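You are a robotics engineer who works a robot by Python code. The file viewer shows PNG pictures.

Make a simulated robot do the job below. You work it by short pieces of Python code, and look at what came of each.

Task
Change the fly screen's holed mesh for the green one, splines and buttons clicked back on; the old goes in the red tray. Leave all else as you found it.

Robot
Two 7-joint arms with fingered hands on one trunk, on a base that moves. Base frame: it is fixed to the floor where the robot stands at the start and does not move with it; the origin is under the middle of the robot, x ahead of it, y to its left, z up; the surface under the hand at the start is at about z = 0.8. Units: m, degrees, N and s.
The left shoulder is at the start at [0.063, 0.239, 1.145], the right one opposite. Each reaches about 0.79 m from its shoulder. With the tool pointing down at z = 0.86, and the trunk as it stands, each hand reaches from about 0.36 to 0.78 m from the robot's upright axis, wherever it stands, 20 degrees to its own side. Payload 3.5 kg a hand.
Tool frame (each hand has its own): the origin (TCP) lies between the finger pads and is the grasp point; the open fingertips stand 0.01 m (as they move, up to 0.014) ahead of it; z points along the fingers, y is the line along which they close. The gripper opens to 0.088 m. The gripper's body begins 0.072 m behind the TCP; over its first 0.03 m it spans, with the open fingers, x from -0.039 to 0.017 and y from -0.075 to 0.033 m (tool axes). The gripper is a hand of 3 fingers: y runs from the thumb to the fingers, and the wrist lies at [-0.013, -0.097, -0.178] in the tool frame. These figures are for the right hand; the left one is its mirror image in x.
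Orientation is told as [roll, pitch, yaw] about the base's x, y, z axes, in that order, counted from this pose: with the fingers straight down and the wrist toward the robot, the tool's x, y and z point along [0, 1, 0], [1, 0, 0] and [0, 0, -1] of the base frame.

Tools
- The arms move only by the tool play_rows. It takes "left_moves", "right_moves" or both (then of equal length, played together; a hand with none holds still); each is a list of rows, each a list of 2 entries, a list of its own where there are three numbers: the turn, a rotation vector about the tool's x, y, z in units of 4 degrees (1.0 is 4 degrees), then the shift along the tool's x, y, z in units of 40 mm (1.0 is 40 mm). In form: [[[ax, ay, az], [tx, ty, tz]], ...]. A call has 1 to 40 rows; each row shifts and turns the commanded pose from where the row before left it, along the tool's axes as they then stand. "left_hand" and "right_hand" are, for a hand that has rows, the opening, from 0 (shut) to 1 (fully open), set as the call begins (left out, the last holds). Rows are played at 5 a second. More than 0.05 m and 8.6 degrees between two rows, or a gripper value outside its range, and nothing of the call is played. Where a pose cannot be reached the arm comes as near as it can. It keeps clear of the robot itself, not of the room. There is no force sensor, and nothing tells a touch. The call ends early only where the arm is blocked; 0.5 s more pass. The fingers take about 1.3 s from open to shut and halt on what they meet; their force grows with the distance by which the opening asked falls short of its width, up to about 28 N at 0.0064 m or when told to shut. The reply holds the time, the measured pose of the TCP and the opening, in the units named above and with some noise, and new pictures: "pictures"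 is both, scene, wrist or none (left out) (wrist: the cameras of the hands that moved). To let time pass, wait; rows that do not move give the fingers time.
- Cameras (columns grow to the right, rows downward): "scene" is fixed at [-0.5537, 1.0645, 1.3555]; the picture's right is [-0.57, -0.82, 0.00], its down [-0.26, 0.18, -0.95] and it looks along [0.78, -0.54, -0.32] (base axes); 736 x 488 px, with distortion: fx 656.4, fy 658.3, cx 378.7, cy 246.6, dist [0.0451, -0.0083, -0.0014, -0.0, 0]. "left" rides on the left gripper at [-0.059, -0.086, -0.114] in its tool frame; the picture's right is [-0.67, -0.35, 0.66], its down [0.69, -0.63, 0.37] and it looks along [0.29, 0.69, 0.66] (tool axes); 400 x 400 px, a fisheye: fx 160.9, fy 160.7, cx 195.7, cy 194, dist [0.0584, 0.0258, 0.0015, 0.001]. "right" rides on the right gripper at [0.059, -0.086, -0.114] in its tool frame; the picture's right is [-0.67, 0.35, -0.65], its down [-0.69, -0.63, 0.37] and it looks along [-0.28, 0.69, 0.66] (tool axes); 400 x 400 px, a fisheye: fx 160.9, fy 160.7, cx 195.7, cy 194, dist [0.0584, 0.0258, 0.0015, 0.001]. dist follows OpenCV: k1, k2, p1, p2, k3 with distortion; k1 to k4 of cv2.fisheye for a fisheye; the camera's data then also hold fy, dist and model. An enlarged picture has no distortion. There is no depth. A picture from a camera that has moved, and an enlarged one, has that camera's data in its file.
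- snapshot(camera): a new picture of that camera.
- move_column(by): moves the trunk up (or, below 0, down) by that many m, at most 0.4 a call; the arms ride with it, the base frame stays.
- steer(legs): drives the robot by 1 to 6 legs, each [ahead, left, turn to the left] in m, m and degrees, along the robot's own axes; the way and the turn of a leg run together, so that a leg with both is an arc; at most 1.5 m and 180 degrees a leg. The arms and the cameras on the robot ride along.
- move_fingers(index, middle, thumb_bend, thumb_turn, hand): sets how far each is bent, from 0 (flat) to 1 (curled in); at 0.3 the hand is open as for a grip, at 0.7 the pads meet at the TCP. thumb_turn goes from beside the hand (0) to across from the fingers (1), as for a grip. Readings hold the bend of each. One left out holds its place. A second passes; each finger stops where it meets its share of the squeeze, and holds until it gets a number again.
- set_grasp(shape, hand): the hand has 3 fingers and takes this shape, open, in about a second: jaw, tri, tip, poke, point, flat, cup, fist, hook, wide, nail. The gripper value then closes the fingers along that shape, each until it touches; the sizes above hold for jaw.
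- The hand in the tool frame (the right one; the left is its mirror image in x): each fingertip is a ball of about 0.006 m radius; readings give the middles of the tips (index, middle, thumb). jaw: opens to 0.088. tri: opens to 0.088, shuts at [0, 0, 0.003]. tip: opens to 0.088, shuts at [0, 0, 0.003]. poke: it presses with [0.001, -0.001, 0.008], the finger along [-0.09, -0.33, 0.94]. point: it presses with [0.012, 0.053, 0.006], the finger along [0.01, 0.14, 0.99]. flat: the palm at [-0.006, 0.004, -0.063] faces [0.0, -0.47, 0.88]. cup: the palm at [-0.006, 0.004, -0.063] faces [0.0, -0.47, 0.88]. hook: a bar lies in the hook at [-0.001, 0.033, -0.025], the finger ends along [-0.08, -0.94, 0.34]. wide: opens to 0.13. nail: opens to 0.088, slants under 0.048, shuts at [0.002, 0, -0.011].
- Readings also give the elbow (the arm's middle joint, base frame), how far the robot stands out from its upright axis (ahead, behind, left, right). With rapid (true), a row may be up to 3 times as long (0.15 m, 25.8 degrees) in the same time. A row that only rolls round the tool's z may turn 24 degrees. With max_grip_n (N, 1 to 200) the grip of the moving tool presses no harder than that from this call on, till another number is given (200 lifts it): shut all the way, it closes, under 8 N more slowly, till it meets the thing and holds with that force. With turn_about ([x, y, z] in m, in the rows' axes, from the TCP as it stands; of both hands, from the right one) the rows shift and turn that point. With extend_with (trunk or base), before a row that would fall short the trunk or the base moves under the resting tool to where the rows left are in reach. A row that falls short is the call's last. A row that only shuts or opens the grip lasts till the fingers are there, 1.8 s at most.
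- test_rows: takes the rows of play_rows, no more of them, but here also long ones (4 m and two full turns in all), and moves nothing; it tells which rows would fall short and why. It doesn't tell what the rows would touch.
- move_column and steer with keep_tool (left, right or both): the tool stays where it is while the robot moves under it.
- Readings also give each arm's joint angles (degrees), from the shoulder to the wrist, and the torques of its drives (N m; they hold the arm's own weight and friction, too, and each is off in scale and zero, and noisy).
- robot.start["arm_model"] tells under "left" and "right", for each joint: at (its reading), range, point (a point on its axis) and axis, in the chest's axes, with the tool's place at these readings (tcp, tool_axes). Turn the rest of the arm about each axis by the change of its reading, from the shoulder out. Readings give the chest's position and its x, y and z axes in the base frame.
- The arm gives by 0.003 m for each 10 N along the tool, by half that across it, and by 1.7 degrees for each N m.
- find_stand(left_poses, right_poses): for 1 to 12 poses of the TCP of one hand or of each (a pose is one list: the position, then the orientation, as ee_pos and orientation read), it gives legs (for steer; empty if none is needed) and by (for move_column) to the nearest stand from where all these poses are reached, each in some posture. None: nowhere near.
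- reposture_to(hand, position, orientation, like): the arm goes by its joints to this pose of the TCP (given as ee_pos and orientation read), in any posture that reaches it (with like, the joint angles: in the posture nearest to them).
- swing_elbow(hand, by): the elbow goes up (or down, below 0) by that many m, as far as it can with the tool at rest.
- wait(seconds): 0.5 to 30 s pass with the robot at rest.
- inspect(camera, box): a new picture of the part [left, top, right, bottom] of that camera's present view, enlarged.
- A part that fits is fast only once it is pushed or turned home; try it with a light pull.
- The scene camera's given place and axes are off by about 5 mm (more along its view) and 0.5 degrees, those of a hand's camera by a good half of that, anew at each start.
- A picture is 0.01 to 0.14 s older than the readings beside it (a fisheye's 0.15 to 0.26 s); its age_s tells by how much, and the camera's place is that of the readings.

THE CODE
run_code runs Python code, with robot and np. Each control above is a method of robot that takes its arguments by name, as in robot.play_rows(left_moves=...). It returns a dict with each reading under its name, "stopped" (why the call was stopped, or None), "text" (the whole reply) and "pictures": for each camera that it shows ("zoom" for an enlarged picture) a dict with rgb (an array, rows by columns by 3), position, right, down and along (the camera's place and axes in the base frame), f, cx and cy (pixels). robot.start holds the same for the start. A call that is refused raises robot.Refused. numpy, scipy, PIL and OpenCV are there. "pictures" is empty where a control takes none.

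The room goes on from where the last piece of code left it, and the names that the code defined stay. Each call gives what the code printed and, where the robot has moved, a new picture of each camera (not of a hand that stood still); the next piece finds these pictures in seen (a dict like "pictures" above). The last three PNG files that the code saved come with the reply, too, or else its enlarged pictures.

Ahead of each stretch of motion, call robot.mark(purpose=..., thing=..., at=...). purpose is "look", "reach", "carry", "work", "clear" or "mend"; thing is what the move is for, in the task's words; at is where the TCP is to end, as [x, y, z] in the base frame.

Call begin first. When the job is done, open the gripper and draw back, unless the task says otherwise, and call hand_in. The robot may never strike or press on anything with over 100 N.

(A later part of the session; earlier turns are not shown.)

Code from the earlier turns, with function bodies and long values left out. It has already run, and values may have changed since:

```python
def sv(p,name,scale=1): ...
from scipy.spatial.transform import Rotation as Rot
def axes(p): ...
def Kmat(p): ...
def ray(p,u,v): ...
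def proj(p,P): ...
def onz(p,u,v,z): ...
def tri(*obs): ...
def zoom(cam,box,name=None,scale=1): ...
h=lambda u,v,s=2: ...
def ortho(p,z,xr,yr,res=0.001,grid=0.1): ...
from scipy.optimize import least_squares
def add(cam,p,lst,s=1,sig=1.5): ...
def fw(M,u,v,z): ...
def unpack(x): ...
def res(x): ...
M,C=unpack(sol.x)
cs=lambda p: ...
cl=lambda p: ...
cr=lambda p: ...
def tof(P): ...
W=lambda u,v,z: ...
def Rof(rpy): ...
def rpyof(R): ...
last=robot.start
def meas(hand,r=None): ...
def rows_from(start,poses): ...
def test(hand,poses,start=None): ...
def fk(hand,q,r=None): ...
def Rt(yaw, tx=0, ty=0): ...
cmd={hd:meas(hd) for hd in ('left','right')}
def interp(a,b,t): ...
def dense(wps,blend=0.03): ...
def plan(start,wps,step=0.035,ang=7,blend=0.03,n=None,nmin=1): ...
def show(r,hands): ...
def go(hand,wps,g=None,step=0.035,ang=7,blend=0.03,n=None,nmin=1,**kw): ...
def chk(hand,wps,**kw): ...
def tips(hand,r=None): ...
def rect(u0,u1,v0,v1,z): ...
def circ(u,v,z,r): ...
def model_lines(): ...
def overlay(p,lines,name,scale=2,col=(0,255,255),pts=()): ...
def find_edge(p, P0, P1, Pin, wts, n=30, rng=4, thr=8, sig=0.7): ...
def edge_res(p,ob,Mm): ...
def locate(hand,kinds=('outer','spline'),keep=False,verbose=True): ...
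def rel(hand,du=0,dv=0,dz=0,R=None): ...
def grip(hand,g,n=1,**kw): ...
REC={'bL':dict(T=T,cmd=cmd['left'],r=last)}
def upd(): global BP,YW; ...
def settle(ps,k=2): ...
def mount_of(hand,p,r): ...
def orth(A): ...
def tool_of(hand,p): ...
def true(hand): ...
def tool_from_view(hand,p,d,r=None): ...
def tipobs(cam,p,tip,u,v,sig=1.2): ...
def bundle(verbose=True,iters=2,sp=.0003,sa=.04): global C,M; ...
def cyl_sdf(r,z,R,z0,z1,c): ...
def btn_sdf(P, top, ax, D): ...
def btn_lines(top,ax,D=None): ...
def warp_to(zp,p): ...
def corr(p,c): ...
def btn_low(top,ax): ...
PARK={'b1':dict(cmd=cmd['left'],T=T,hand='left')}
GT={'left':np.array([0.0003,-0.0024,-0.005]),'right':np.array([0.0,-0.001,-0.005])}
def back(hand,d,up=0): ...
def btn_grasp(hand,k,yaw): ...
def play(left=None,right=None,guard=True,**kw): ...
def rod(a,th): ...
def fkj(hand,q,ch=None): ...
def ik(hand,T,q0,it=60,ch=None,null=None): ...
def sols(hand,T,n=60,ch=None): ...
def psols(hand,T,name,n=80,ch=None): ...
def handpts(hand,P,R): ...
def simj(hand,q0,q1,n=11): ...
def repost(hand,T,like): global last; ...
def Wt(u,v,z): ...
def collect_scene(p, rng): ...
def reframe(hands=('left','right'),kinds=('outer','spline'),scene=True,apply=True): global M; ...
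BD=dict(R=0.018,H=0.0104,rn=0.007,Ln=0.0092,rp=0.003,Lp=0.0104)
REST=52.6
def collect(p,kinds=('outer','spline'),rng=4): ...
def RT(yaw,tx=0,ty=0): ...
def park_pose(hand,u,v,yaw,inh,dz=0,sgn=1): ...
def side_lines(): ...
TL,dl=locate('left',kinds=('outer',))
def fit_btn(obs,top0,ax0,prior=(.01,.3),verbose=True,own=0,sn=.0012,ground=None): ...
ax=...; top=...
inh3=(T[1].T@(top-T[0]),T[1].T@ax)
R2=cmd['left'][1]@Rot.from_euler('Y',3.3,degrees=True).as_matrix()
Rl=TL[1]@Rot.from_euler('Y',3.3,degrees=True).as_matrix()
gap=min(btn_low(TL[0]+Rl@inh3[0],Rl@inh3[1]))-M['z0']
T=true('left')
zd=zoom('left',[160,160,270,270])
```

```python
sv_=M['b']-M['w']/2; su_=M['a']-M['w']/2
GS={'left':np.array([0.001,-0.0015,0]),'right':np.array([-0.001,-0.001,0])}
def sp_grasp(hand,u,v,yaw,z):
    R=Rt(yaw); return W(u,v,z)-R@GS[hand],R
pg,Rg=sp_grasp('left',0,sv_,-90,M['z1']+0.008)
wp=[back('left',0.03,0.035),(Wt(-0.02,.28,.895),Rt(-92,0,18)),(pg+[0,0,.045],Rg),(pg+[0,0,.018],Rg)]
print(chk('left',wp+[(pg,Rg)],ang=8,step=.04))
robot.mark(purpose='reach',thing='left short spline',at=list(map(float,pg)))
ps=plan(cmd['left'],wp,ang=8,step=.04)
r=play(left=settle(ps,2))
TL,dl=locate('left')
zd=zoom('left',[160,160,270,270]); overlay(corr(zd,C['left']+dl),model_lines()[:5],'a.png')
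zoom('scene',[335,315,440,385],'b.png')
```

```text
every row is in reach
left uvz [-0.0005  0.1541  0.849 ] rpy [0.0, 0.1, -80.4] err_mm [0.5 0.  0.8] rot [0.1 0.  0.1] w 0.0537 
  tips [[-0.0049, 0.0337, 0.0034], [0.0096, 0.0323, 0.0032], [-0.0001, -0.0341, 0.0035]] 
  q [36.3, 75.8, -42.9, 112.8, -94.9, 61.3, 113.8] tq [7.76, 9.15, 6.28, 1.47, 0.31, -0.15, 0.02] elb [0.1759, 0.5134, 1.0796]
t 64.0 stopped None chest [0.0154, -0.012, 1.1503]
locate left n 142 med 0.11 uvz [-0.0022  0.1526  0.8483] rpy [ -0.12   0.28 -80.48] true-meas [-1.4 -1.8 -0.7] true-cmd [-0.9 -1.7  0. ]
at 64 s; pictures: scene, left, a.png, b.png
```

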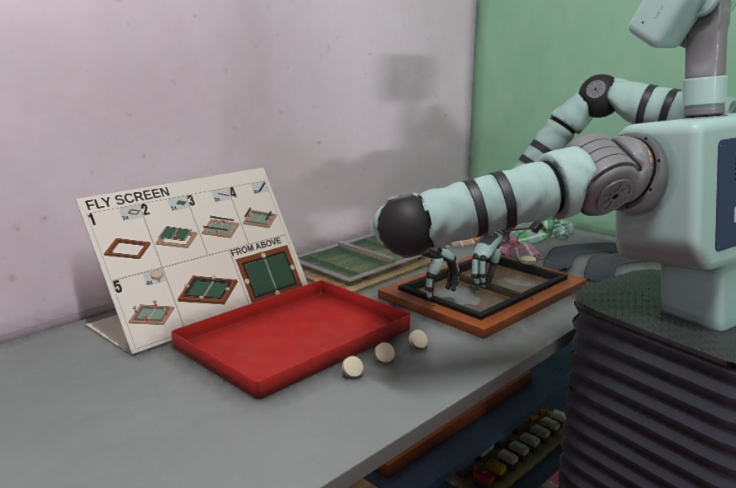

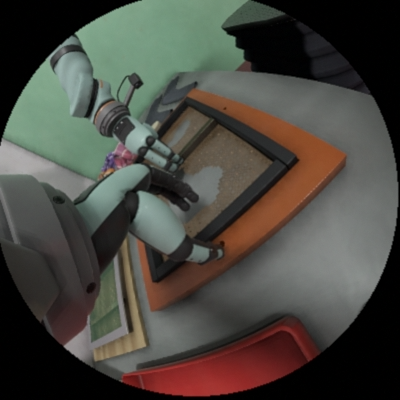

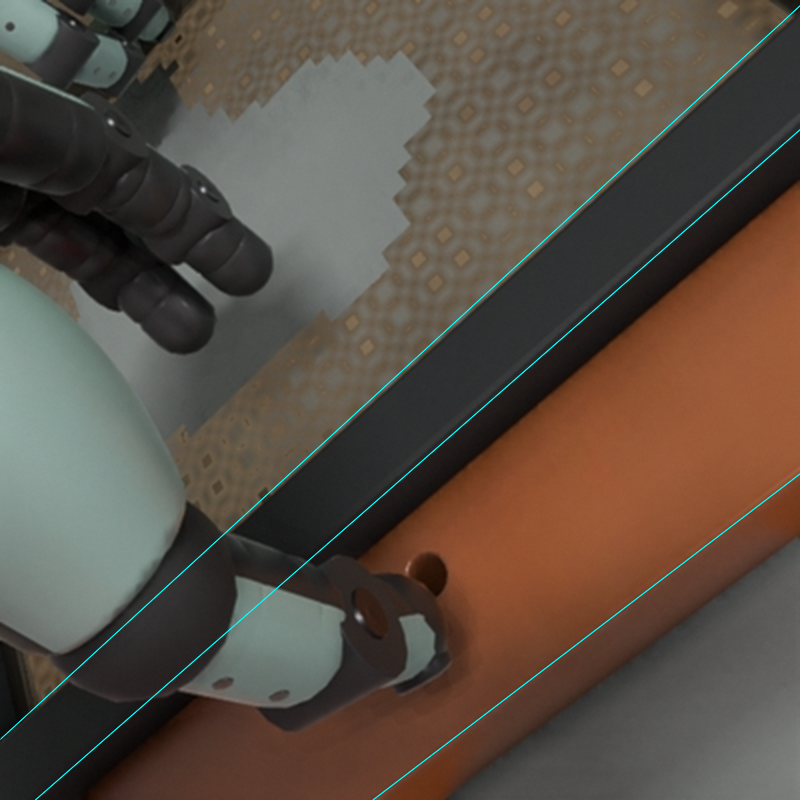

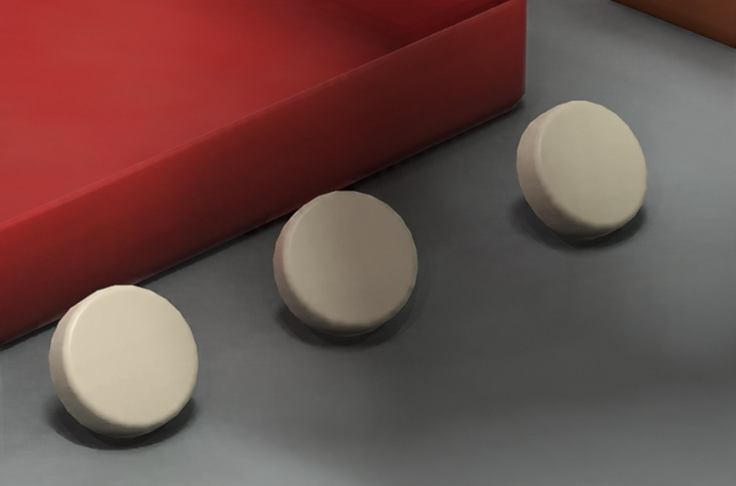

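```python
b_=TL[0]-cmd['left'][0]; b_[2]=0
r=play(left=settle(plan(cmd['left'],[(pg-b_,Rg)],step=.008),1),lg=0.32)
TL,dl=locate('left'); print(tof(true('left')[0]))
zz=zoom('scene',[410,275,470,315]); overlay(cs(zz),model_lines()[:5],'c.png',1,pts=[TL[0]+TL[1]@np.array(t) for t in last['left_fingertips']])
zb=zoom('right',[200,110,260,170]); overlay(cr(zb),model_lines()[:5],'b.png',2,pts=[TL[0]+TL[1]@np.array(t) for t in last['left_fingertips']])
zd=zoom('left',[160,160,270,270]); overlay(corr(zd,C['left']+dl),model_lines()[:5],'a.png')
```

```text
left uvz [0.0003 0.1563 0.8291] rpy [0.0, 0.2, -80.4] err_mm [-0.   0.6 -1.1] rot [0.2 0.  0.1] w 0.0287 
  tips [[-0.0051, 0.0199, 0.0031], [0.0091, 0.0195, 0.0027], [-0.0003, -0.0201, 0.0017]] 
  q [35.4, 74.1, -44.0, 110.7, -95.5, 60.2, 112.2] tq [8.26, 8.86, 6.09, 1.51, 0.18, -0.06, 0.07] elb [0.1748, 0.5098, 1.0712]
t 65.5 stopped None chest [0.0151, -0.0122, 1.1503]
locate left n 144 med 0.11 uvz [-0.001   0.1547  0.8296] rpy [ -0.08   0.22 -80.42] true-meas [-1.  -1.9  0.5] true-cmd [-1.  -1.3 -0.6]
[-0.0011  0.1545  0.83  ]
at 66 s; pictures: scene, left, c.png, b.png, a.png
```

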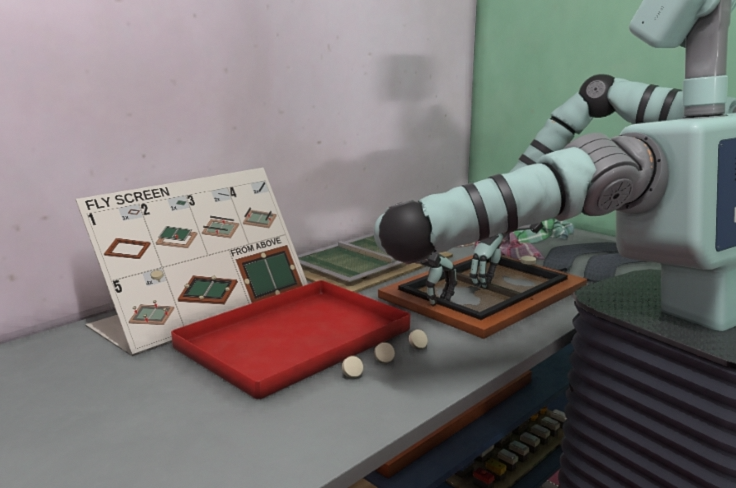

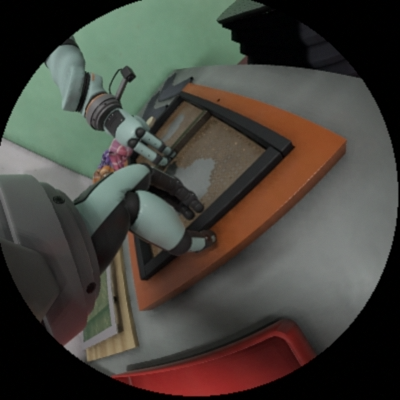

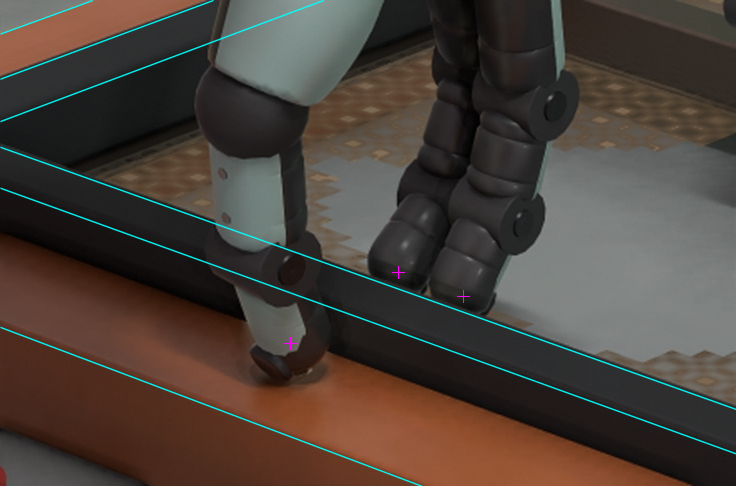

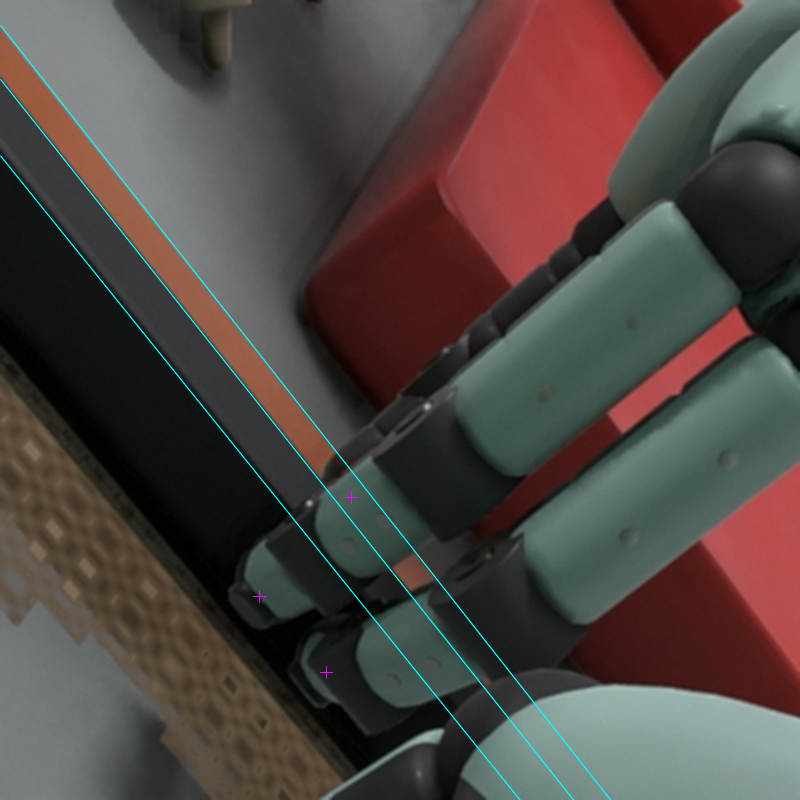

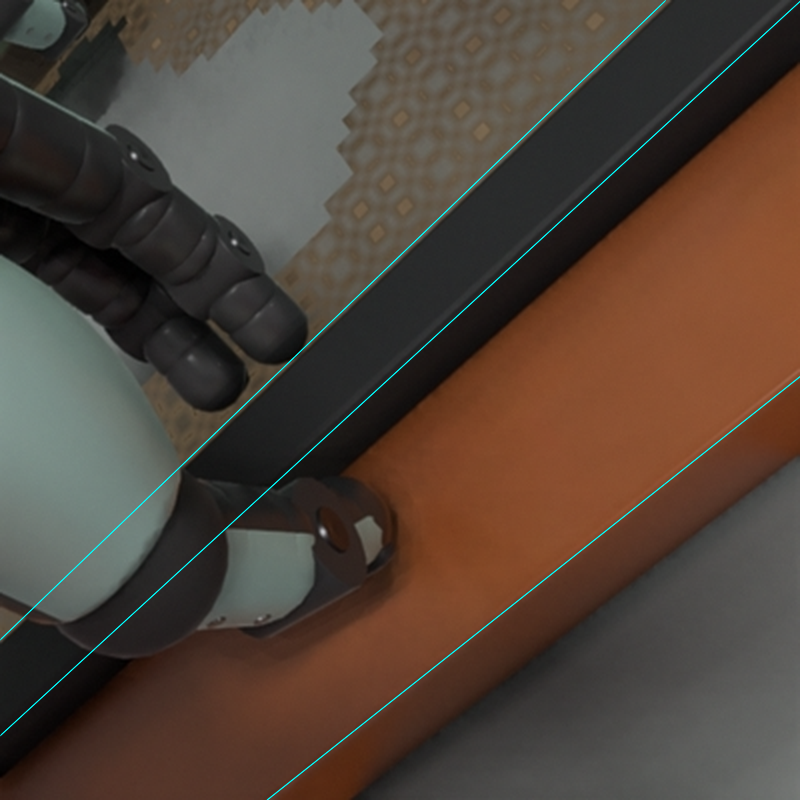

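```python
r=grip('left',0,max_grip_n=200)
TL,dl=locate('left'); T0=true('left'); REC['sL']=dict(T=T0,TL=TL,cmd=cmd['left'],z0=robot.snapshot(camera='left')['pictures']['left'])
robot.mark(purpose='work',thing='left short spline',at=list(map(float,cmd['left'][0]+[0,0,0.03])))
r=play(left=settle(plan(cmd['left'],[rel('left',0,0,0.009)],n=3),1))
T1=true('left'); print(tof(T0[0]),tof(T1[0]),tof(true('right')[0]))
zz=zoom('scene',[375,255,495,335]); overlay(cs(zz),model_lines()[:5],'c.png',1)
```

```text
left uvz [0.0004 0.1558 0.8291] rpy [0.0, 0.1, -80.4] err_mm [ 0.2  0.1 -1.1] rot [0.1 0.  0.1] w 0.0113 
  tips [[-0.0042, 0.0096, 0.0028], [0.0095, 0.011, 0.0033], [-0.0003, -0.0094, 0.002]] 
  q [35.4, 74.0, -44.0, 110.7, -95.5, 60.2, 112.2] tq [8.29, 9.48, 6.59, 1.07, 0.29, 0.02, 0.06] elb [0.179, 0.5118, 1.071]
t 67.0 stopped None chest [0.015, -0.0124, 1.1503]
locate left n 143 med 0.1 uvz [-0.001   0.1547  0.83  ] rpy [ -0.05   0.23 -80.48] true-meas [-1.2 -1.3  0.9] true-cmd [-1.  -1.3 -0.3]
left uvz [-0.0004  0.1551  0.839 ] rpy [0.1, 0.1, -80.4] err_mm [-0.4 -0.7 -0.2] rot [ 0.1 -0.1  0.1] w 0.008 
  tips [[-0.0036, 0.0102, 0.0046], [0.0097, 0.0102, 0.0028], [-0.0003, -0.0094, 0.002]] 
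  q [35.8, 75.0, -43.3, 111.6, -95.0, 60.9, 112.8] tq [8.59, 9.03, 6.63, 1.27, 0.18, -0.16, 0.07] elb [0.1787, 0.5121, 1.0773]
t 68.3 stopped None chest [0.0151, -0.0121, 1.1503]
[-0.001   0.154   0.8299] [0.0013 0.1544 0.8391] [-0.0002 -0.0011  0.8228]
at 68 s; pictures: scene, left, c.png
```

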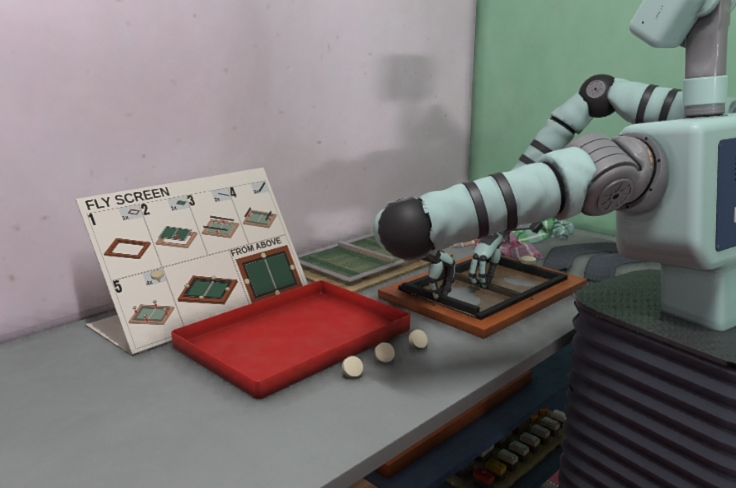

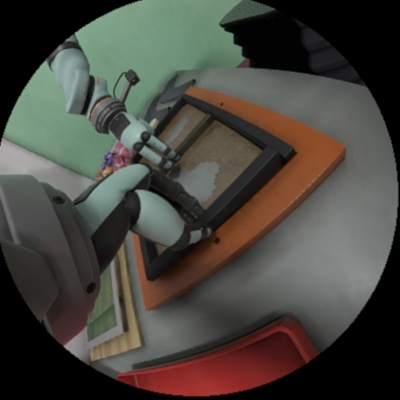

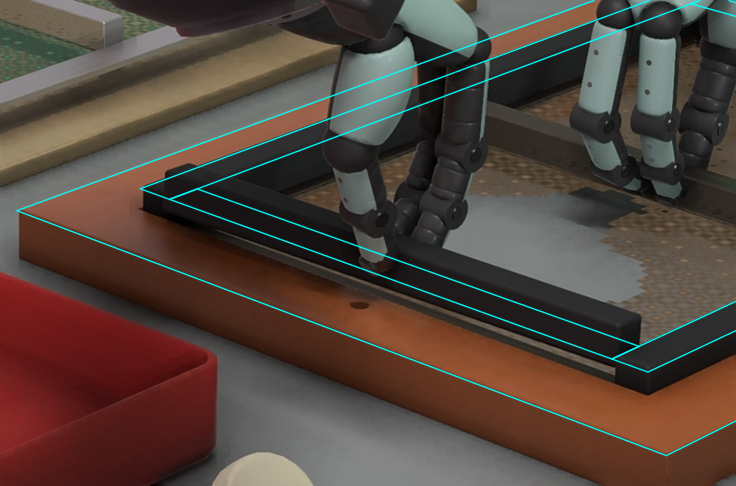

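```python
pk=(Wt(-.05,.236,0.832),RT(-90))
robot.mark(purpose='carry',thing='left short spline',at=list(map(float,pk[0]-[0,0,.014])))
wp=[rel('left',0,0,0.028),(Wt(-.05,.236,0.862),RT(-90)),pk]
r=play(left=settle(plan(cmd['left'],wp,step=.025,blend=.018),2))
TL,dl=locate('left',kinds=('outer',))
zs=zoom('scene',[385,275,505,355],'a.png')
zd=zoom('left',[190,110,320,240],'b.png',2)
zd2=zoom('left',[120,200,240,320],'c.png',2)
```

```text
left uvz [-0.0534  0.2331  0.8326] rpy [0.1, 0.2, -79.9] err_mm [ 0.4 -0.6  0.6] rot [ 0.2 -0.1 -0.1] w 0.008 
  tips [[-0.0036, 0.0102, 0.0046], [0.0097, 0.0102, 0.0028], [-0.0003, -0.0094, 0.002]] 
  q [16.3, 89.8, -35.1, 117.3, -79.2, 51.2, 99.0] tq [5.87, 10.37, 5.77, 1.04, 0.2, 0.01, 0.08] elb [0.1108, 0.5394, 1.127]
t 70.4 stopped None chest [0.0137, -0.0134, 1.1491]
locate left n 59 med 0.08 uvz [-0.0536  0.2325  0.8319] rpy [  0.05   0.19 -79.83] true-meas [-0.1 -0.6 -0.7] true-cmd [ 0.4 -1.2 -0.1]
at 70 s; pictures: scene, left, a.png, b.png, c.png
```

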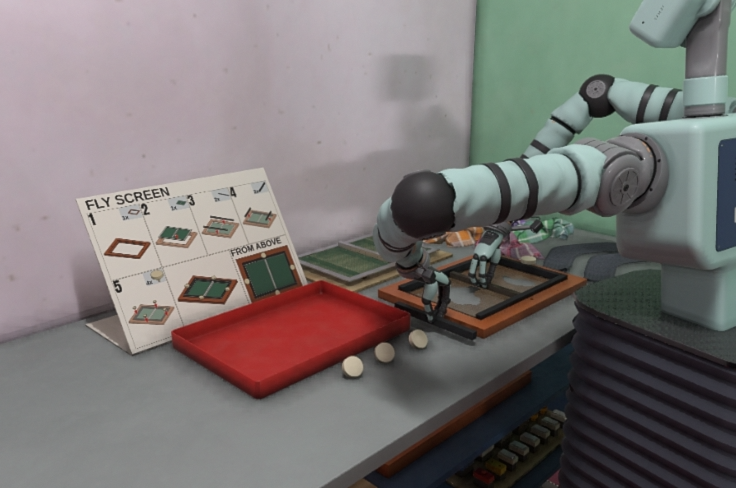

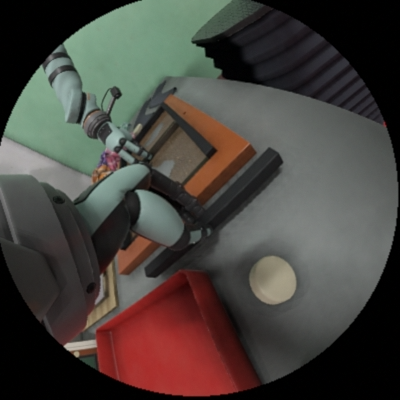

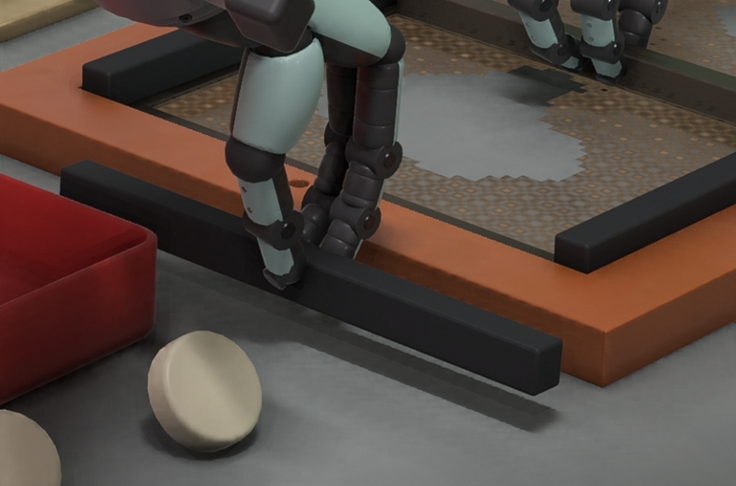

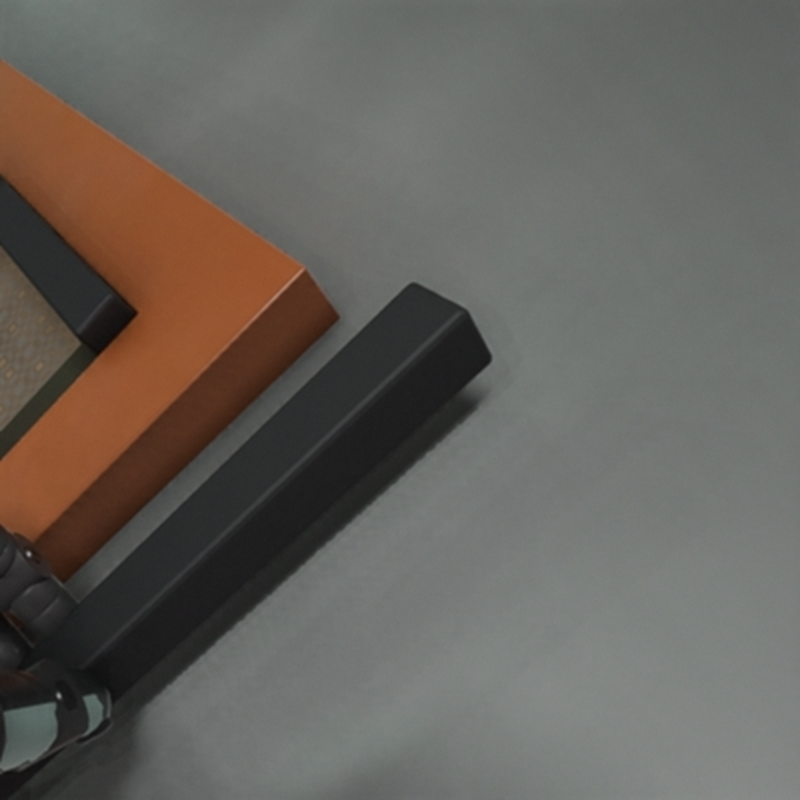

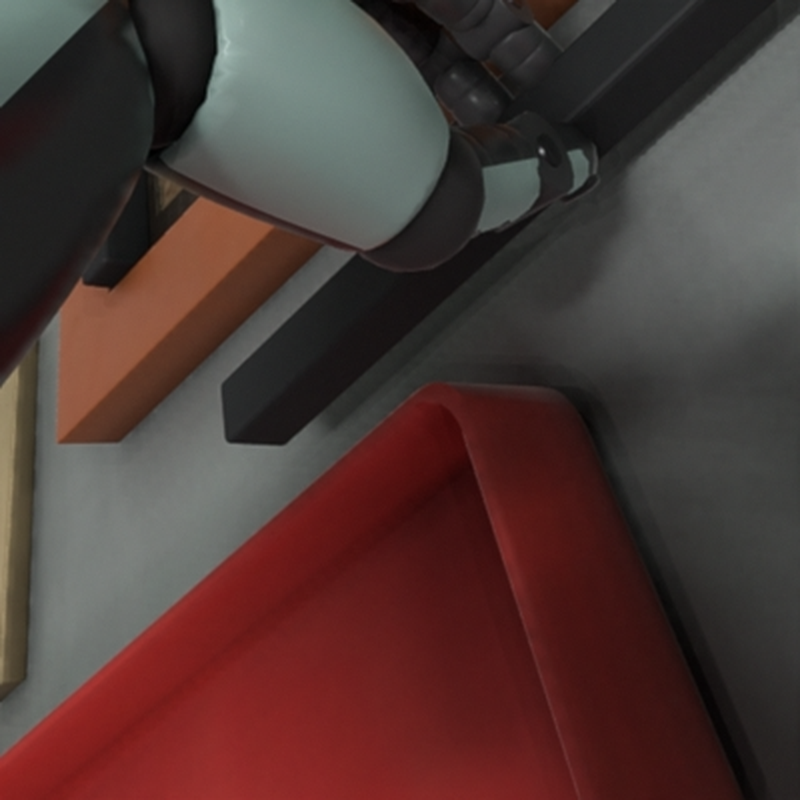

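```python
def box_corners(c,R,dims): return {(i,j,k):c+R@(np.array([i,j,k])*dims/2) for i in(-1,1) for j in(-1,1) for k in(-1,1)}
def box_lines(c,R,dims):
    K=box_corners(c,R,np.array(dims)); return [[K[a],K[b]] for a in K for b in K if a<b and sum(x!=y for x,y in zip(a,b))==1]
pl=lambda z:corr(z,C['left']+dl)
P={}
for n,o in dict(nto=[(cs(zs),537,351),(pl(zd),*h(466,309))],nbo=[(cs(zs),536,395),(pl(zd),*h(492,360))],nti=[(cs(zs),561,339),(pl(zd),*h(413,282))],fto=[(cs(zs),61,168),(pl(zd2),*h(226,440))],fti=[(cs(zs),88,159),(pl(zd2),*h(222,385))]).items():
    X,e=tri(*o); P[n]=X; print(n,tof(X),e)
print('len',np.linalg.norm(P['nto']-P['fto']),'h',np.linalg.norm(P['nto']-P['nbo']),'w',np.linalg.norm(P['nto']-P['nti']))
print('rim',tof(onz(cs(zs),555,262,M['z1'])))
```

```text
nto [-0.1508  0.2379  0.8328] [0.0001, 0.0001]
nbo [-0.1508  0.2382  0.8178] [0.0007, 0.0007]
nti [-0.1504  0.2256  0.8324] [0.0003, 0.0003]
fto [0.0442 0.2439 0.836 ] [0.0001, 0.0001]
fti [0.0421 0.2331 0.8369] [0.0001, 0.0001]
len 0.1951533481757718 h 0.015001113260330733 w 0.01226459550129558
rim [-0.1004  0.1619  0.8222]
at 70 s; pictures: none, as the robot has not moved
```

```python
r=play(left=plan(cmd['left'],[rel('left',0,0,-0.0152)],step=0.006))
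PARK['sL']=dict(cmd=cmd['left'],hand='left')
robot.mark(purpose='clear',thing='left short spline',at=list(map(float,cmd['left'][0]+[0,0,.05])))
r=grip('left',0.30,n=1)
PARK['sL']['T']=true('left')
zs=zoom('scene',[385,275,505,355],'a.png')
GT['right']=np.array([-0.0012,-0.0005,-0.0048])
pgR,RgR=btn_grasp('right','R',0)
wpR=[rel('right',0,0,0.055),(W(0,-.12,.89),Rt(40)),(pgR+[0,0,.045],RgR),(pgR+[0,0,.022],RgR)]
print(chk('right',wpR+[(pgR,RgR)],ang=8))
R=RT(30,0,53)
print(chk('right',wpR+[(pgR,RgR),(pgR+[0,0,.045],RgR),(Wt(-.19,-.25,.87),R),(Wt(-.19,-.25,.82),R)],ang=12,step=.05))
for nm,T_x in [('R',(pgR,RgR)),('parkR',(Wt(-.19,-.25,.82),R)),('spR',(W(0,-.155,.83),Rt(90))),('spN',(W(-.106,0,.83),Rt(0))),('spNp',(W(-.18,0,.818),Rt(0))),('spF',(W(.106,0,.83),Rt(0))),('spFp',(W(.175,0,.818),Rt(0)))]:
    psols('right',T_x,nm,40)
```

```text
left uvz [-0.0528  0.2323  0.8163] rpy [0.1, 0.2, -79.9] err_mm [ 1.1 -1.3 -0.5] rot [ 0.2 -0.1 -0.1] w 0.008 
  tips [[-0.0036, 0.0102, 0.0046], [0.0097, 0.0102, 0.0028], [-0.0003, -0.0094, 0.002]] 
  q [16.4, 87.6, -36.6, 115.8, -80.9, 50.8, 98.5] tq [5.31, 10.62, 5.47, 0.94, 0.23, 0.03, 0.05] elb [0.1114, 0.538, 1.1182]
t 71.9 stopped None chest [0.0137, -0.0136, 1.1492]
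left uvz [-0.053   0.2323  0.8162] rpy [0.2, 0.2, -79.9] err_mm [ 0.9 -1.4 -0.6] rot [ 0.2 -0.2 -0.1] w 0.0263 
  tips [[-0.0043, 0.0185, 0.0038], [0.0092, 0.0194, 0.0035], [-0.0003, -0.02, 0.0014]] 
  q [16.5, 87.6, -36.6, 115.7, -80.9, 50.8, 98.5] tq [4.98, 10.66, 5.68, 1.43, 0.24, -0.02, 0.06] elb [0.1109, 0.5388, 1.1174]
t 73.4 stopped None chest [0.0133, -0.0137, 1.1491]
every row is in reach
every row is in reach
R
   [  22.   -3.  -17.  115.   30. -113.   49.] [ 0.15 -0.21  0.86] 20
   [  36.   25.  -38.  116.   49. -111.   81.] [ 0.23 -0.34  0.91] 28
   [  44.   34.  -48.  117.   54. -106.   91.] [ 0.26 -0.37  0.95] 27
   [ 84.  48. -95. 118.  56. -79. 120.] [ 0.34 -0.38  1.13] 26
   [  95.   46. -108.  117.   55.  -72.  127.] [ 0.35 -0.35  1.17] 27
parkR
   [   4.    2.   24.  114.  138. -156.   53.] [ 0.06 -0.27  0.84] 8
   [  -3.   29.    4.  114.  123. -105.   24.] [ 0.03 -0.4   0.88] 30
   [  2.  59. -20. 114. 129. -65.   3.] [ 0.06 -0.5   0.98] 30
   [  -0.   14.   14.  114. -145.  128.  124.] [ 0.04 -0.33  0.85] 19
   [  -3.   33.    1.  114. -118.   99.  141.] [ 0.03 -0.41  0.89] 30
   [  6.  66. -29. 114. -76.  56. 146.] [ 0.08 -0.52  1.01] 26
   [ 38.  82. -74. 116. -31.  35. 121.] [ 0.16 -0.53  1.1 ] 28
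   [  72.   81. -117.  115.    7.   34.   86.] [ 0.22 -0.51  1.15] 29
spR
   [  39.   -9.    8.   91.   98. -156.   -9.] [ 0.22 -0.18  0.9 ] 8
   [ 53.  36. -45.  91. 110. -87. -25.] [ 0.29 -0.37  0.99] 53
   [  41.   18.  -20.   91. -155.  116.   84.] [ 0.25 -0.31  0.92] 9
   [  47.   30.  -35.   91. -133.   98.   98.] [ 0.28 -0.35  0.96] 31
   [  55.   39.  -49.   92. -116.   83.  106.] [ 0.3  -0.38  1.  ] 48
   [ 103.   43. -122.   92.  -26.   31.   84.] [ 0.36 -0.33  1.2 ] 25
spN
   [  21.   -7.  -54.  115.   22. -128.   87.] [ 0.13 -0.18  0.86] 16
   [  57.   12.  -75.  116.   64. -135.  138.] [ 0.3  -0.24  0.95] 28
   [  83.   15.  -92.  117.   72. -117.  153.] [ 0.36 -0.22  1.07] 19
   [  97.   13. -102.  117.   73. -103.  158.] [ 0.37 -0.18  1.13] 14
spNp
   [  18.   -0.  -68.  124.   26. -138.  105.] [ 0.11 -0.22  0.85] 20
   [  60.   10.  -88.  124.   75. -150.  164.] [ 0.3  -0.22  0.96] 8
spF
   [ 51. -13. -27.  70.  19. -95.  65.] [ 0.25 -0.13  0.94] 10
   [ 74.   8. -68.  71.  55. -88.  96.] [ 0.34 -0.2   1.03] 31
   [ 91.  12. -92.  71.  68. -73. 107.] [ 0.37 -0.19  1.11] 35
   [ 101.   10. -106.   71.   75.  -62.  111.] [ 0.37 -0.16  1.15] 33
   [  92.   11.  -93.   71. -151.   72. -113.] [ 0.37 -0.18  1.11] 13
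spFp
   [ 68. -18. -12.  39.   8. -73.  54.] [ 0.29 -0.1   1.01] 5
   [ 81.  -2. -66.  39.  54. -68.  76.] [ 0.33 -0.13  1.05] 21
   [ 90.  -0. -91.  40.  73. -59.  82.] [ 0.34 -0.13  1.09] 23
   [ 107.   -8. -138.   39.  116.  -36.   80.] [ 0.33 -0.09  1.14] 9
   [  83.   -1.  -73.   40. -157.   66. -137.] [ 0.34 -0.14  1.06] 7
at 73 s; pictures: scene, left, a.png
```

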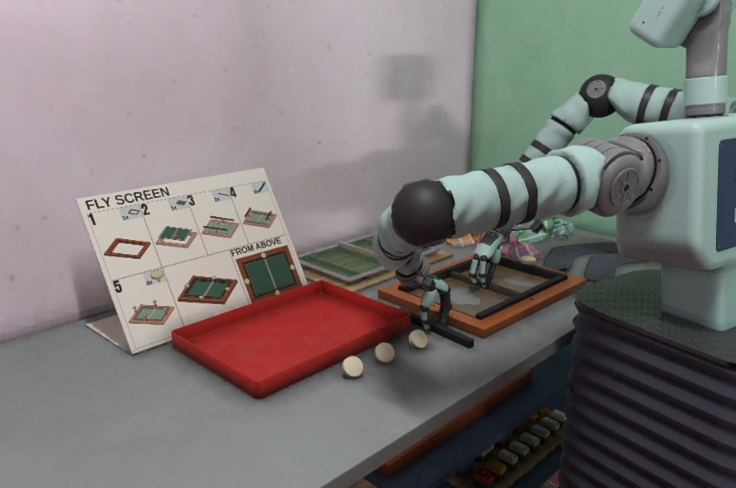

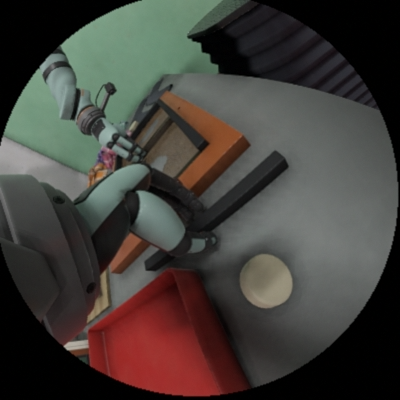

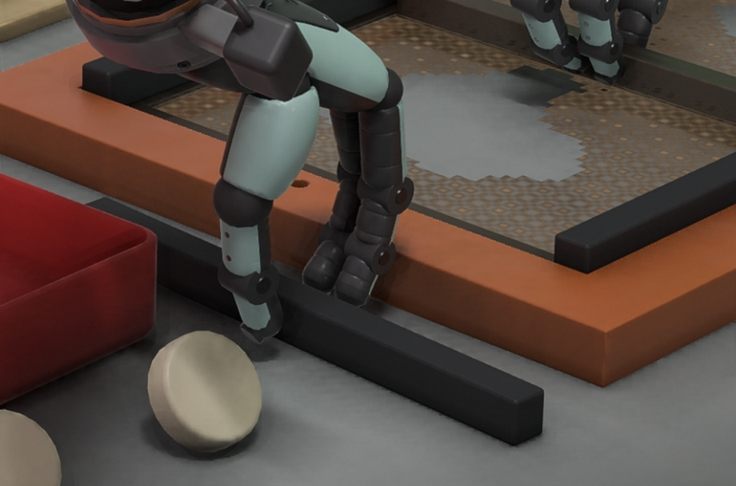

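```python
Tup=(W(0,-.05,0.90),Rt(75)); qa,ok,_=ik('right',Tup,last['right_joint angles']); print(np.round(qa))
Tb=(pgR+[0,0,.07],RgR)
for like in ([84,48,-95,118,56,-79,120],[110,40,-125,120,50,-65,135]):
    qb,ok,_=ik('right',Tb,like); print(ok,np.round(qb)); simj('right',qa,qb)
# what does the present branch allow?
seq=wpR+[(pgR,RgR),(pgR+[0,0,.045],RgR),(Wt(-.19,-.25,.87),R),(Wt(-.19,-.25,.82),R),(Wt(-.19,-.25,.87),R),(W(0,-.155,.87),Rt(90)),(W(0,-.155,.83),Rt(90)),(W(0,-.155,.87),Rt(90))]
for nm,e in [('N',[(W(-.106,0,.87),Rt(0)),(W(-.106,0,.83),Rt(0)),(W(-.18,0,.82),Rt(0))]),('F',[(W(.106,0,.87),Rt(0)),(W(.106,0,.83),Rt(0)),(W(.175,0,.82),Rt(0))])]:
    print(nm,test('right',seq+e,cmd['right']).split('\n')[0])
```

```text
[ 128.   25. -136.   99. -132.  -16. -107.]
True [ 93.  53. -92. 123.  68. -82. 118.]
0.0 [-0.   -0.05  0.9 ] minz 0.892 elb [ 0.34 -0.21  1.3 ] wr [-0.01 -0.15  1.08]
0.1 [-0.036  0.001  0.929] minz 0.922 elb [ 0.35 -0.23  1.29] wr [-0.02 -0.15  1.07]
0.2 [-0.039  0.04   0.979] minz 0.964 elb [ 0.35 -0.24  1.28] wr [-0.03 -0.14  1.06]
0.3 [-0.011  0.053  1.03 ] minz 0.971 elb [ 0.36 -0.26  1.26] wr [-0.04 -0.15  1.06]
0.4 [0.034 0.037 1.064] minz 0.993 elb [ 0.36 -0.28  1.25] wr [-0.05 -0.15  1.06]
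0.5 [ 0.078 -0.002  1.07 ] minz 1.002 elb [ 0.36 -0.3   1.24] wr [-0.06 -0.15  1.06]
0.6 [ 0.105 -0.051  1.049] minz 1.003 elb [ 0.36 -0.32  1.23] wr [-0.07 -0.15  1.06]
0.7 [ 0.108 -0.098  1.01 ] minz 0.983 elb [ 0.36 -0.33  1.21] wr [-0.08 -0.16  1.07]
0.8 [ 0.087 -0.134  0.968] minz 0.955 elb [ 0.35 -0.35  1.2 ] wr [-0.08 -0.17  1.07]
0.9 [ 0.049 -0.158  0.932] minz 0.916 elb [ 0.35 -0.37  1.19] wr [-0.09 -0.17  1.08]
1.0 [ 0.    -0.172  0.907] minz 0.899 elb [ 0.34 -0.38  1.18] wr [-0.1  -0.18  1.08]
True [ 119.   45. -122.  122.   61.  -59.  132.]
0.0 [-0.   -0.05  0.9 ] minz 0.892 elb [ 0.34 -0.21  1.3 ] wr [-0.01 -0.15  1.08]
0.1 [-0.024 -0.017  0.925] minz 0.916 elb [ 0.34 -0.22  1.3 ] wr [-0.02 -0.15  1.08]
0.2 [-0.022  0.012  0.961] minz 0.944 elb [ 0.34 -0.23  1.3 ] wr [-0.03 -0.16  1.08]
0.3 [0.003 0.024 0.997] minz 0.954 elb [ 0.35 -0.24  1.3 ] wr [-0.04 -0.16  1.07]
0.4 [0.041 0.012 1.02 ] minz 0.964 elb [ 0.35 -0.25  1.3 ] wr [-0.05 -0.16  1.07]
0.5 [ 0.075 -0.019  1.023] minz 0.97 elb [ 0.35 -0.26  1.3 ] wr [-0.05 -0.17  1.08]
0.6 [ 0.094 -0.061  1.007] minz 0.971 elb [ 0.35 -0.27  1.29] wr [-0.06 -0.17  1.08]
0.7 [ 0.092 -0.102  0.98 ] minz 0.966 elb [ 0.34 -0.29  1.29] wr [-0.07 -0.17  1.08]
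0.8 [ 0.071 -0.135  0.95 ] minz 0.943 elb [ 0.34 -0.3   1.29] wr [-0.08 -0.18  1.08]
0.9 [ 0.038 -0.157  0.925] minz 0.912 elb [ 0.34 -0.31  1.29] wr [-0.09 -0.18  1.08]
1.0 [ 0.    -0.172  0.907] minz 0.899 elb [ 0.34 -0.32  1.29] wr [-0.1  -0.18  1.08]
N every row is in reach
F every row is in reach
at 73 s; pictures: scene
```

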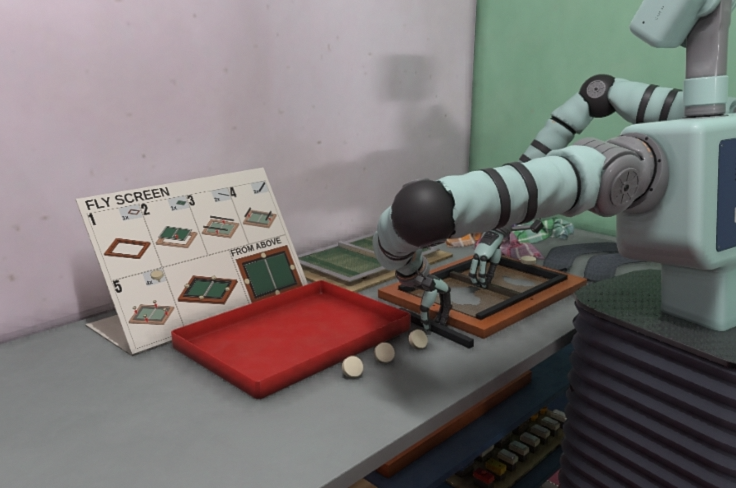

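```python
pr=[rel('right',0,0,0.003),rel('right',0,0,0.006)]; pr+=plan(pr[-1],[(pr[-1][0]+[0,0,.05],pr[-1][1])]+wpR[1:],ang=8)
pb,Rb=sp_grasp('left',0,0,-90,0.8225)
pl_=plan(cmd['left'],[rel('left',0,0,0.055),(W(-.02,.14,.88),Rt(-90)),(pb+[0,0,.05],Rb),(pb+[0,0,.025],Rb)],n=len(pr))
for a,b in zip(pl_,pr): print(np.round(tof(a[0]),3),np.round(tof(b[0]),3),np.round(rpyof(b[1])[2]))
robot.mark(purpose='reach',thing='right button, and the old mesh bar to hold the frame down',at=list(map(float,pgR)))
r=play(left=settle(pl_,2),right=settle(pr,2),rg=0.6)
D=reframe()
zd=zoom('right',[130,160,240,270]); overlay(corr(zd,C['right']+D['right'][1]),model_lines(),'a.png')
zd=zoom('left',[160,160,270,270]); overlay(corr(zd,C['left']+D['left'][1]),[rect(-.096,.096,-.005,.005,M['z2']-.005)],'b.png')
```

```text
[-0.054  0.234  0.825] [ 0.002 -0.003  0.822] 100.0
[-0.054  0.234  0.842] [ 0.002 -0.003  0.825] 100.0
[-0.052  0.23   0.861] [ 0.002 -0.003  0.838] 100.0
[-0.047  0.216  0.872] [ 0.002 -0.007  0.866] 99.0
[-0.041  0.197  0.875] [ 0.002 -0.024  0.877] 91.0
[-0.034  0.179  0.877] [ 0.002 -0.042  0.88 ] 84.0
[-0.027  0.16   0.878] [ 0.001 -0.059  0.882] 76.0
[-0.022  0.141  0.879] [ 0.001 -0.076  0.884] 69.0
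[-0.018  0.122  0.879] [ 0.001 -0.093  0.887] 61.0
[-0.015  0.102  0.878] [ 0.    -0.109  0.888] 54.0
[-0.012  0.083  0.877] [ 0.    -0.122  0.888] 46.0
[-0.01   0.063  0.876] [ 0.    -0.134  0.887] 38.0
[-0.007  0.044  0.875] [ 0.    -0.144  0.886] 31.0
[-0.004  0.024  0.874] [ 0.    -0.154  0.884] 23.0
[-0.002  0.005  0.869] [ 0.    -0.164  0.881] 16.0
[-0.001 -0.002  0.855] [ 0.    -0.172  0.872] 10.0
[-0.001 -0.002  0.848] [ 0.001 -0.172  0.859] 9.0
left uvz [-0.001  -0.0016  0.8473] rpy [-0.1, 0.1, -80.3] err_mm [-0.  -0.1 -0.2] rot [0.1 0.1 0.2] w 0.0264 
  tips [[-0.0043, 0.0185, 0.0038], [0.0092, 0.0194, 0.0035], [-0.0003, -0.02, 0.0014]] 
  q [52.2, 53.0, -53.2, 110.5, -118.3, 65.7, 139.5] tq [10.61, 5.09, 6.18, 1.91, 0.06, -0.25, 0.03] elb [0.2667, 0.4319, 1.029]
right uvz [-0.0016 -0.171   0.8584] rpy [0.0, 0.2, 9.8] err_mm [-2.2  0.6 -0.2] rot [-0.   0.2  0.3] w 0.0522 
  tips [[0.0048, 0.0322, 0.0034], [-0.0106, 0.0311, 0.0031], [-0.0004, -0.0332, 0.0029]] 
  q [105.9, 44.4, -115.1, 120.2, -159.9, 68.1, -86.0] tq [13.11, 2.64, 4.95, -0.97, -0.18, -0.03, 0.1] elb [0.3568, -0.3223, 1.2221]
t 77.4 stopped None chest [0.0166, -0.0146, 1.15]
frame moved mm [ 0.4 -1.2] deg -0.01 | total [ 1.    0.49 -0.7 ] scene [(71, np.float64(0.5)), (59, np.float64(0.7))]
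  left 119 0.1 uvz [-0.0016 -0.0002  0.8461] d [ 1.5 -1.6 -0. ] true-cmd [-0.4 -0.1 -1.4]
  right 89 0.1 uvz [-0.0011 -0.1699  0.858 ] d [-0.3 -1.5  0.1] true-cmd [-1.6  0.6 -0.6]
at 77 s; pictures: scene, right, left, a.png, b.png
```

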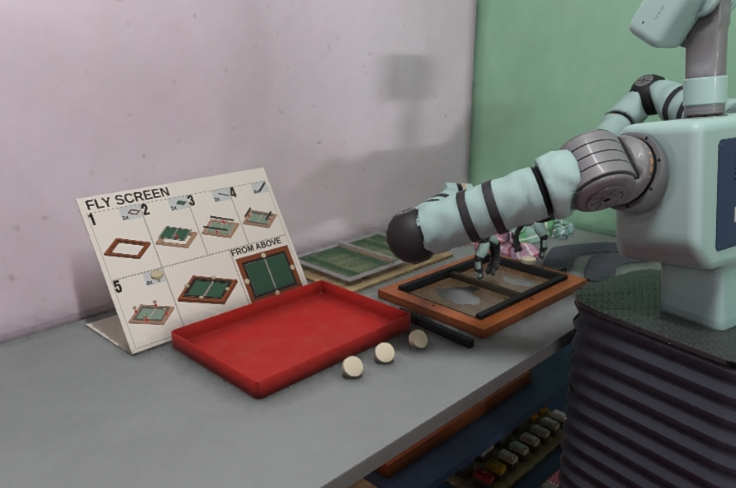

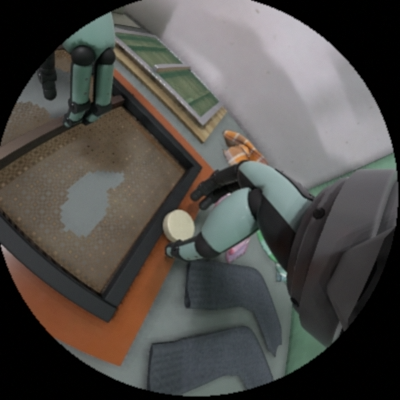

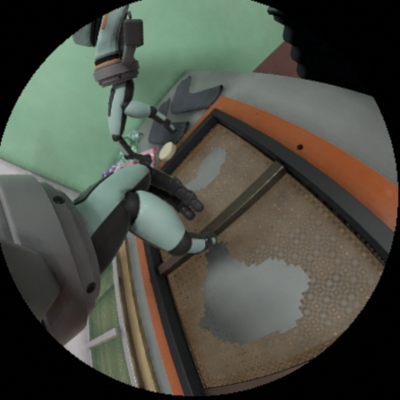

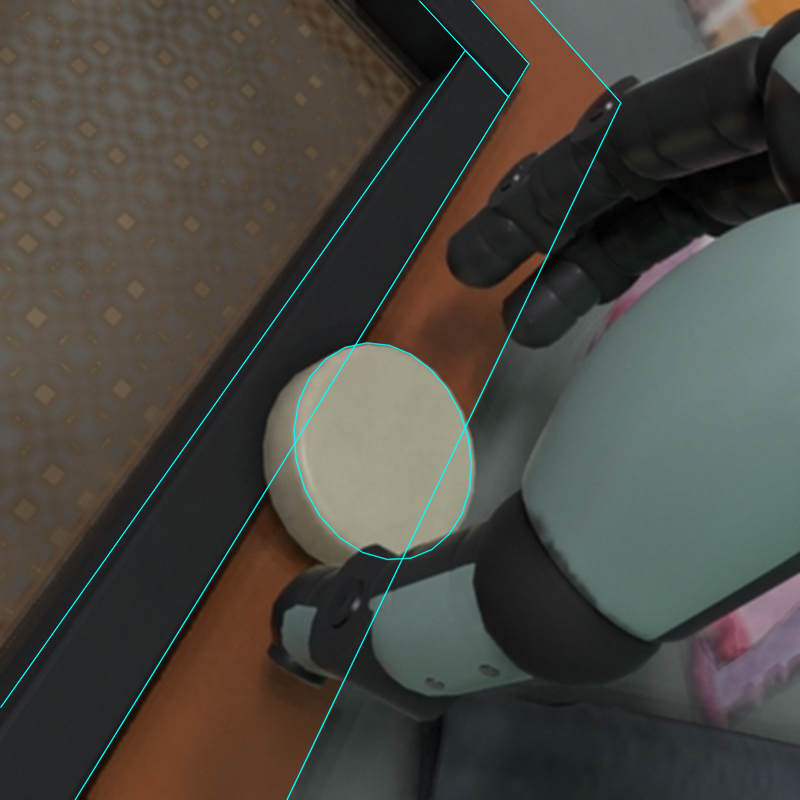

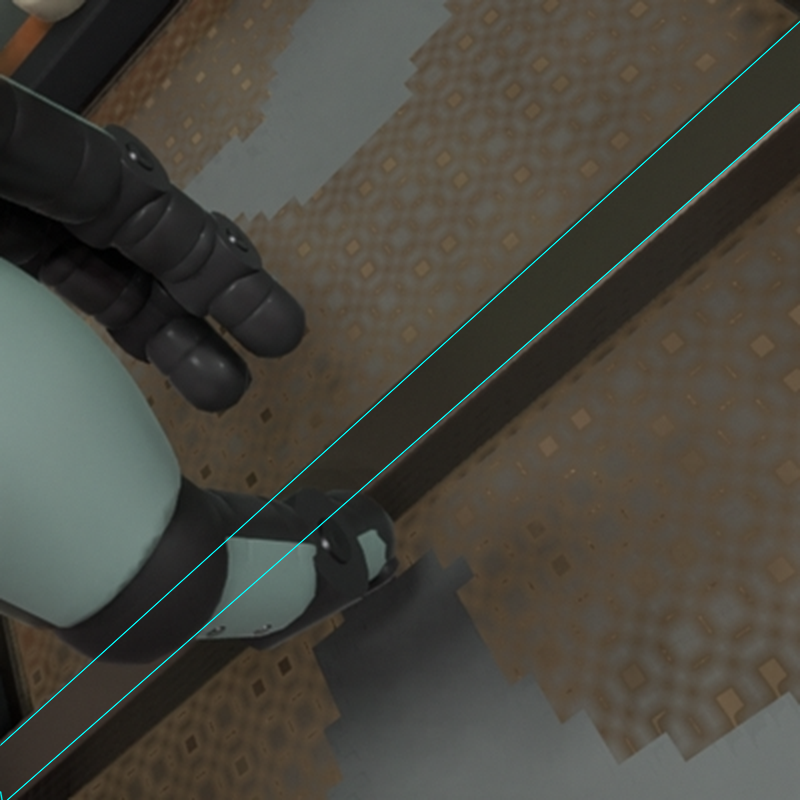

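```python
pgR,RgR=btn_grasp('right','R',0); pb,Rb=sp_grasp('left',0,0,-90,0.8232)
bR=D['right'][0][0]-cmd['right'][0]; bL=D['left'][0][0]-cmd['left'][0]; bL[2]=-0.001; bR[2]=-0.0005
r=play(left=plan(cmd['left'],[(pb-bL,Rb)],step=.01,n=4),right=plan(cmd['right'],[(pgR-bR,RgR)],step=.01,n=4),quiet=True)
r=play(left=[cmd['left']],right=[cmd['right']],lg=0,rg=0,max_grip_n=22)
TR,dr=locate('right'); T0=true('right'); print(tof(true('left')[0]))
zd=zoom('right',[130,160,240,270]); overlay(corr(zd,C['right']+dr),model_lines(),'a.png'); REC['bR']=dict(T=T0,TL=TR,cmd=cmd['right'],z0=zd)
robot.mark(purpose='work',thing='right button',at=list(map(float,cmd['right'][0]+[0,0,0.03])))
pl_=plan(cmd['left'],[rel('left',0,0,-0.0045)],n=2); pr=[cmd['right']]*2+plan(cmd['right'],[rel('right',0,0,0.009)],n=3)
r=play(left=pl_,right=settle(pr,1))
print(tof(T0[0]),tof(true('right')[0]),tof(true('left')[0]))
zz=zoom('scene',[490,235,580,295]); overlay(cs(zz),model_lines()[:5],'c.png',1)
zb=zoom('left',[140,120,200,180],'b.png',2)
```

```text
left uvz [-0.0008 -0.001   0.8243] rpy [0.0, 0.0, -80.2] err_mm [-0.3  0.4  0.1] rot [0.  0.  0.3] w 0.003 
  tips [[-0.0052, 0.0085, 0.0041], [0.0093, 0.0082, 0.0032], [0.0008, -0.0105, 0.0033]] 
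  q [50.4, 51.2, -54.4, 108.2, -119.4, 63.6, 138.4] tq [11.18, 4.72, 6.25, 2.49, 0.1, -0.16, 0.06] elb [0.2623, 0.4262, 1.0166]
right uvz [ 0.0011 -0.1715  0.8377] rpy [-0.1, 0.1, 9.8] err_mm [-1.1  1.1  0.6] rot [-0.1  0.1  0.3] w 0.0285 
  tips [[0.0046, 0.0196, 0.0033], [-0.0104, 0.02, 0.0023], [0.0012, -0.0187, 0.0022]] 
  q [103.0, 43.2, -115.8, 118.1, -162.8, 67.6, -85.0] tq [12.03, 2.57, 4.0, -0.86, 0.15, -0.13, 0.11] elb [0.3616, -0.3222, 1.2054]
t 80.4 stopped None chest [0.0153, -0.0138, 1.149]
locate right n 89 med 0.1 uvz [ 0.0004 -0.1724  0.8378] rpy [-0.01  0.08  9.58] true-meas [-0.6 -1.   0.1] true-cmd [-1.7  0.1  0.7]
[-0.0005 -0.0033  0.8237]
left uvz [-0.0018 -0.0031  0.823 ] rpy [0.0, 0.0, -80.3] err_mm [-0.9 -1.8  3.3] rot [0.  0.  0.2] w 0.0033 
  tips [[-0.0059, 0.0063, 0.0037], [0.0093, 0.0082, 0.0032], [-0.0004, -0.0108, 0.0024]] 
  q [50.3, 51.1, -54.4, 108.0, -119.3, 63.5, 138.1] tq [8.89, 5.48, 3.98, 1.06, -0.33, 0.01, -0.05] elb [0.2623, 0.4262, 1.0166]
right uvz [ 0.0007 -0.1702  0.8462] rpy [0.0, 0.1, 9.6] err_mm [-1.7  2.3  0.1] rot [-0.   0.1  0.1] w 0.027 
  tips [[0.0043, 0.0201, 0.003], [-0.0089, 0.0215, 0.0035], [-0.0003, -0.0196, 0.0014]] 
  q [104.1, 43.7, -115.5, 118.8, -161.4, 67.7, -85.6] tq [13.14, 2.25, 4.84, -0.09, -0.14, -0.07, 0.15] elb [0.3597, -0.3234, 1.2101]
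t 82.0 stopped None chest [0.0148, -0.014, 1.149]
[ 0.0003 -0.1721  0.8384] [-0.0001 -0.171   0.8454] [-0.0003 -0.0031  0.8223]
at 82 s; pictures: scene, right, left, a.png, c.png, b.png
```

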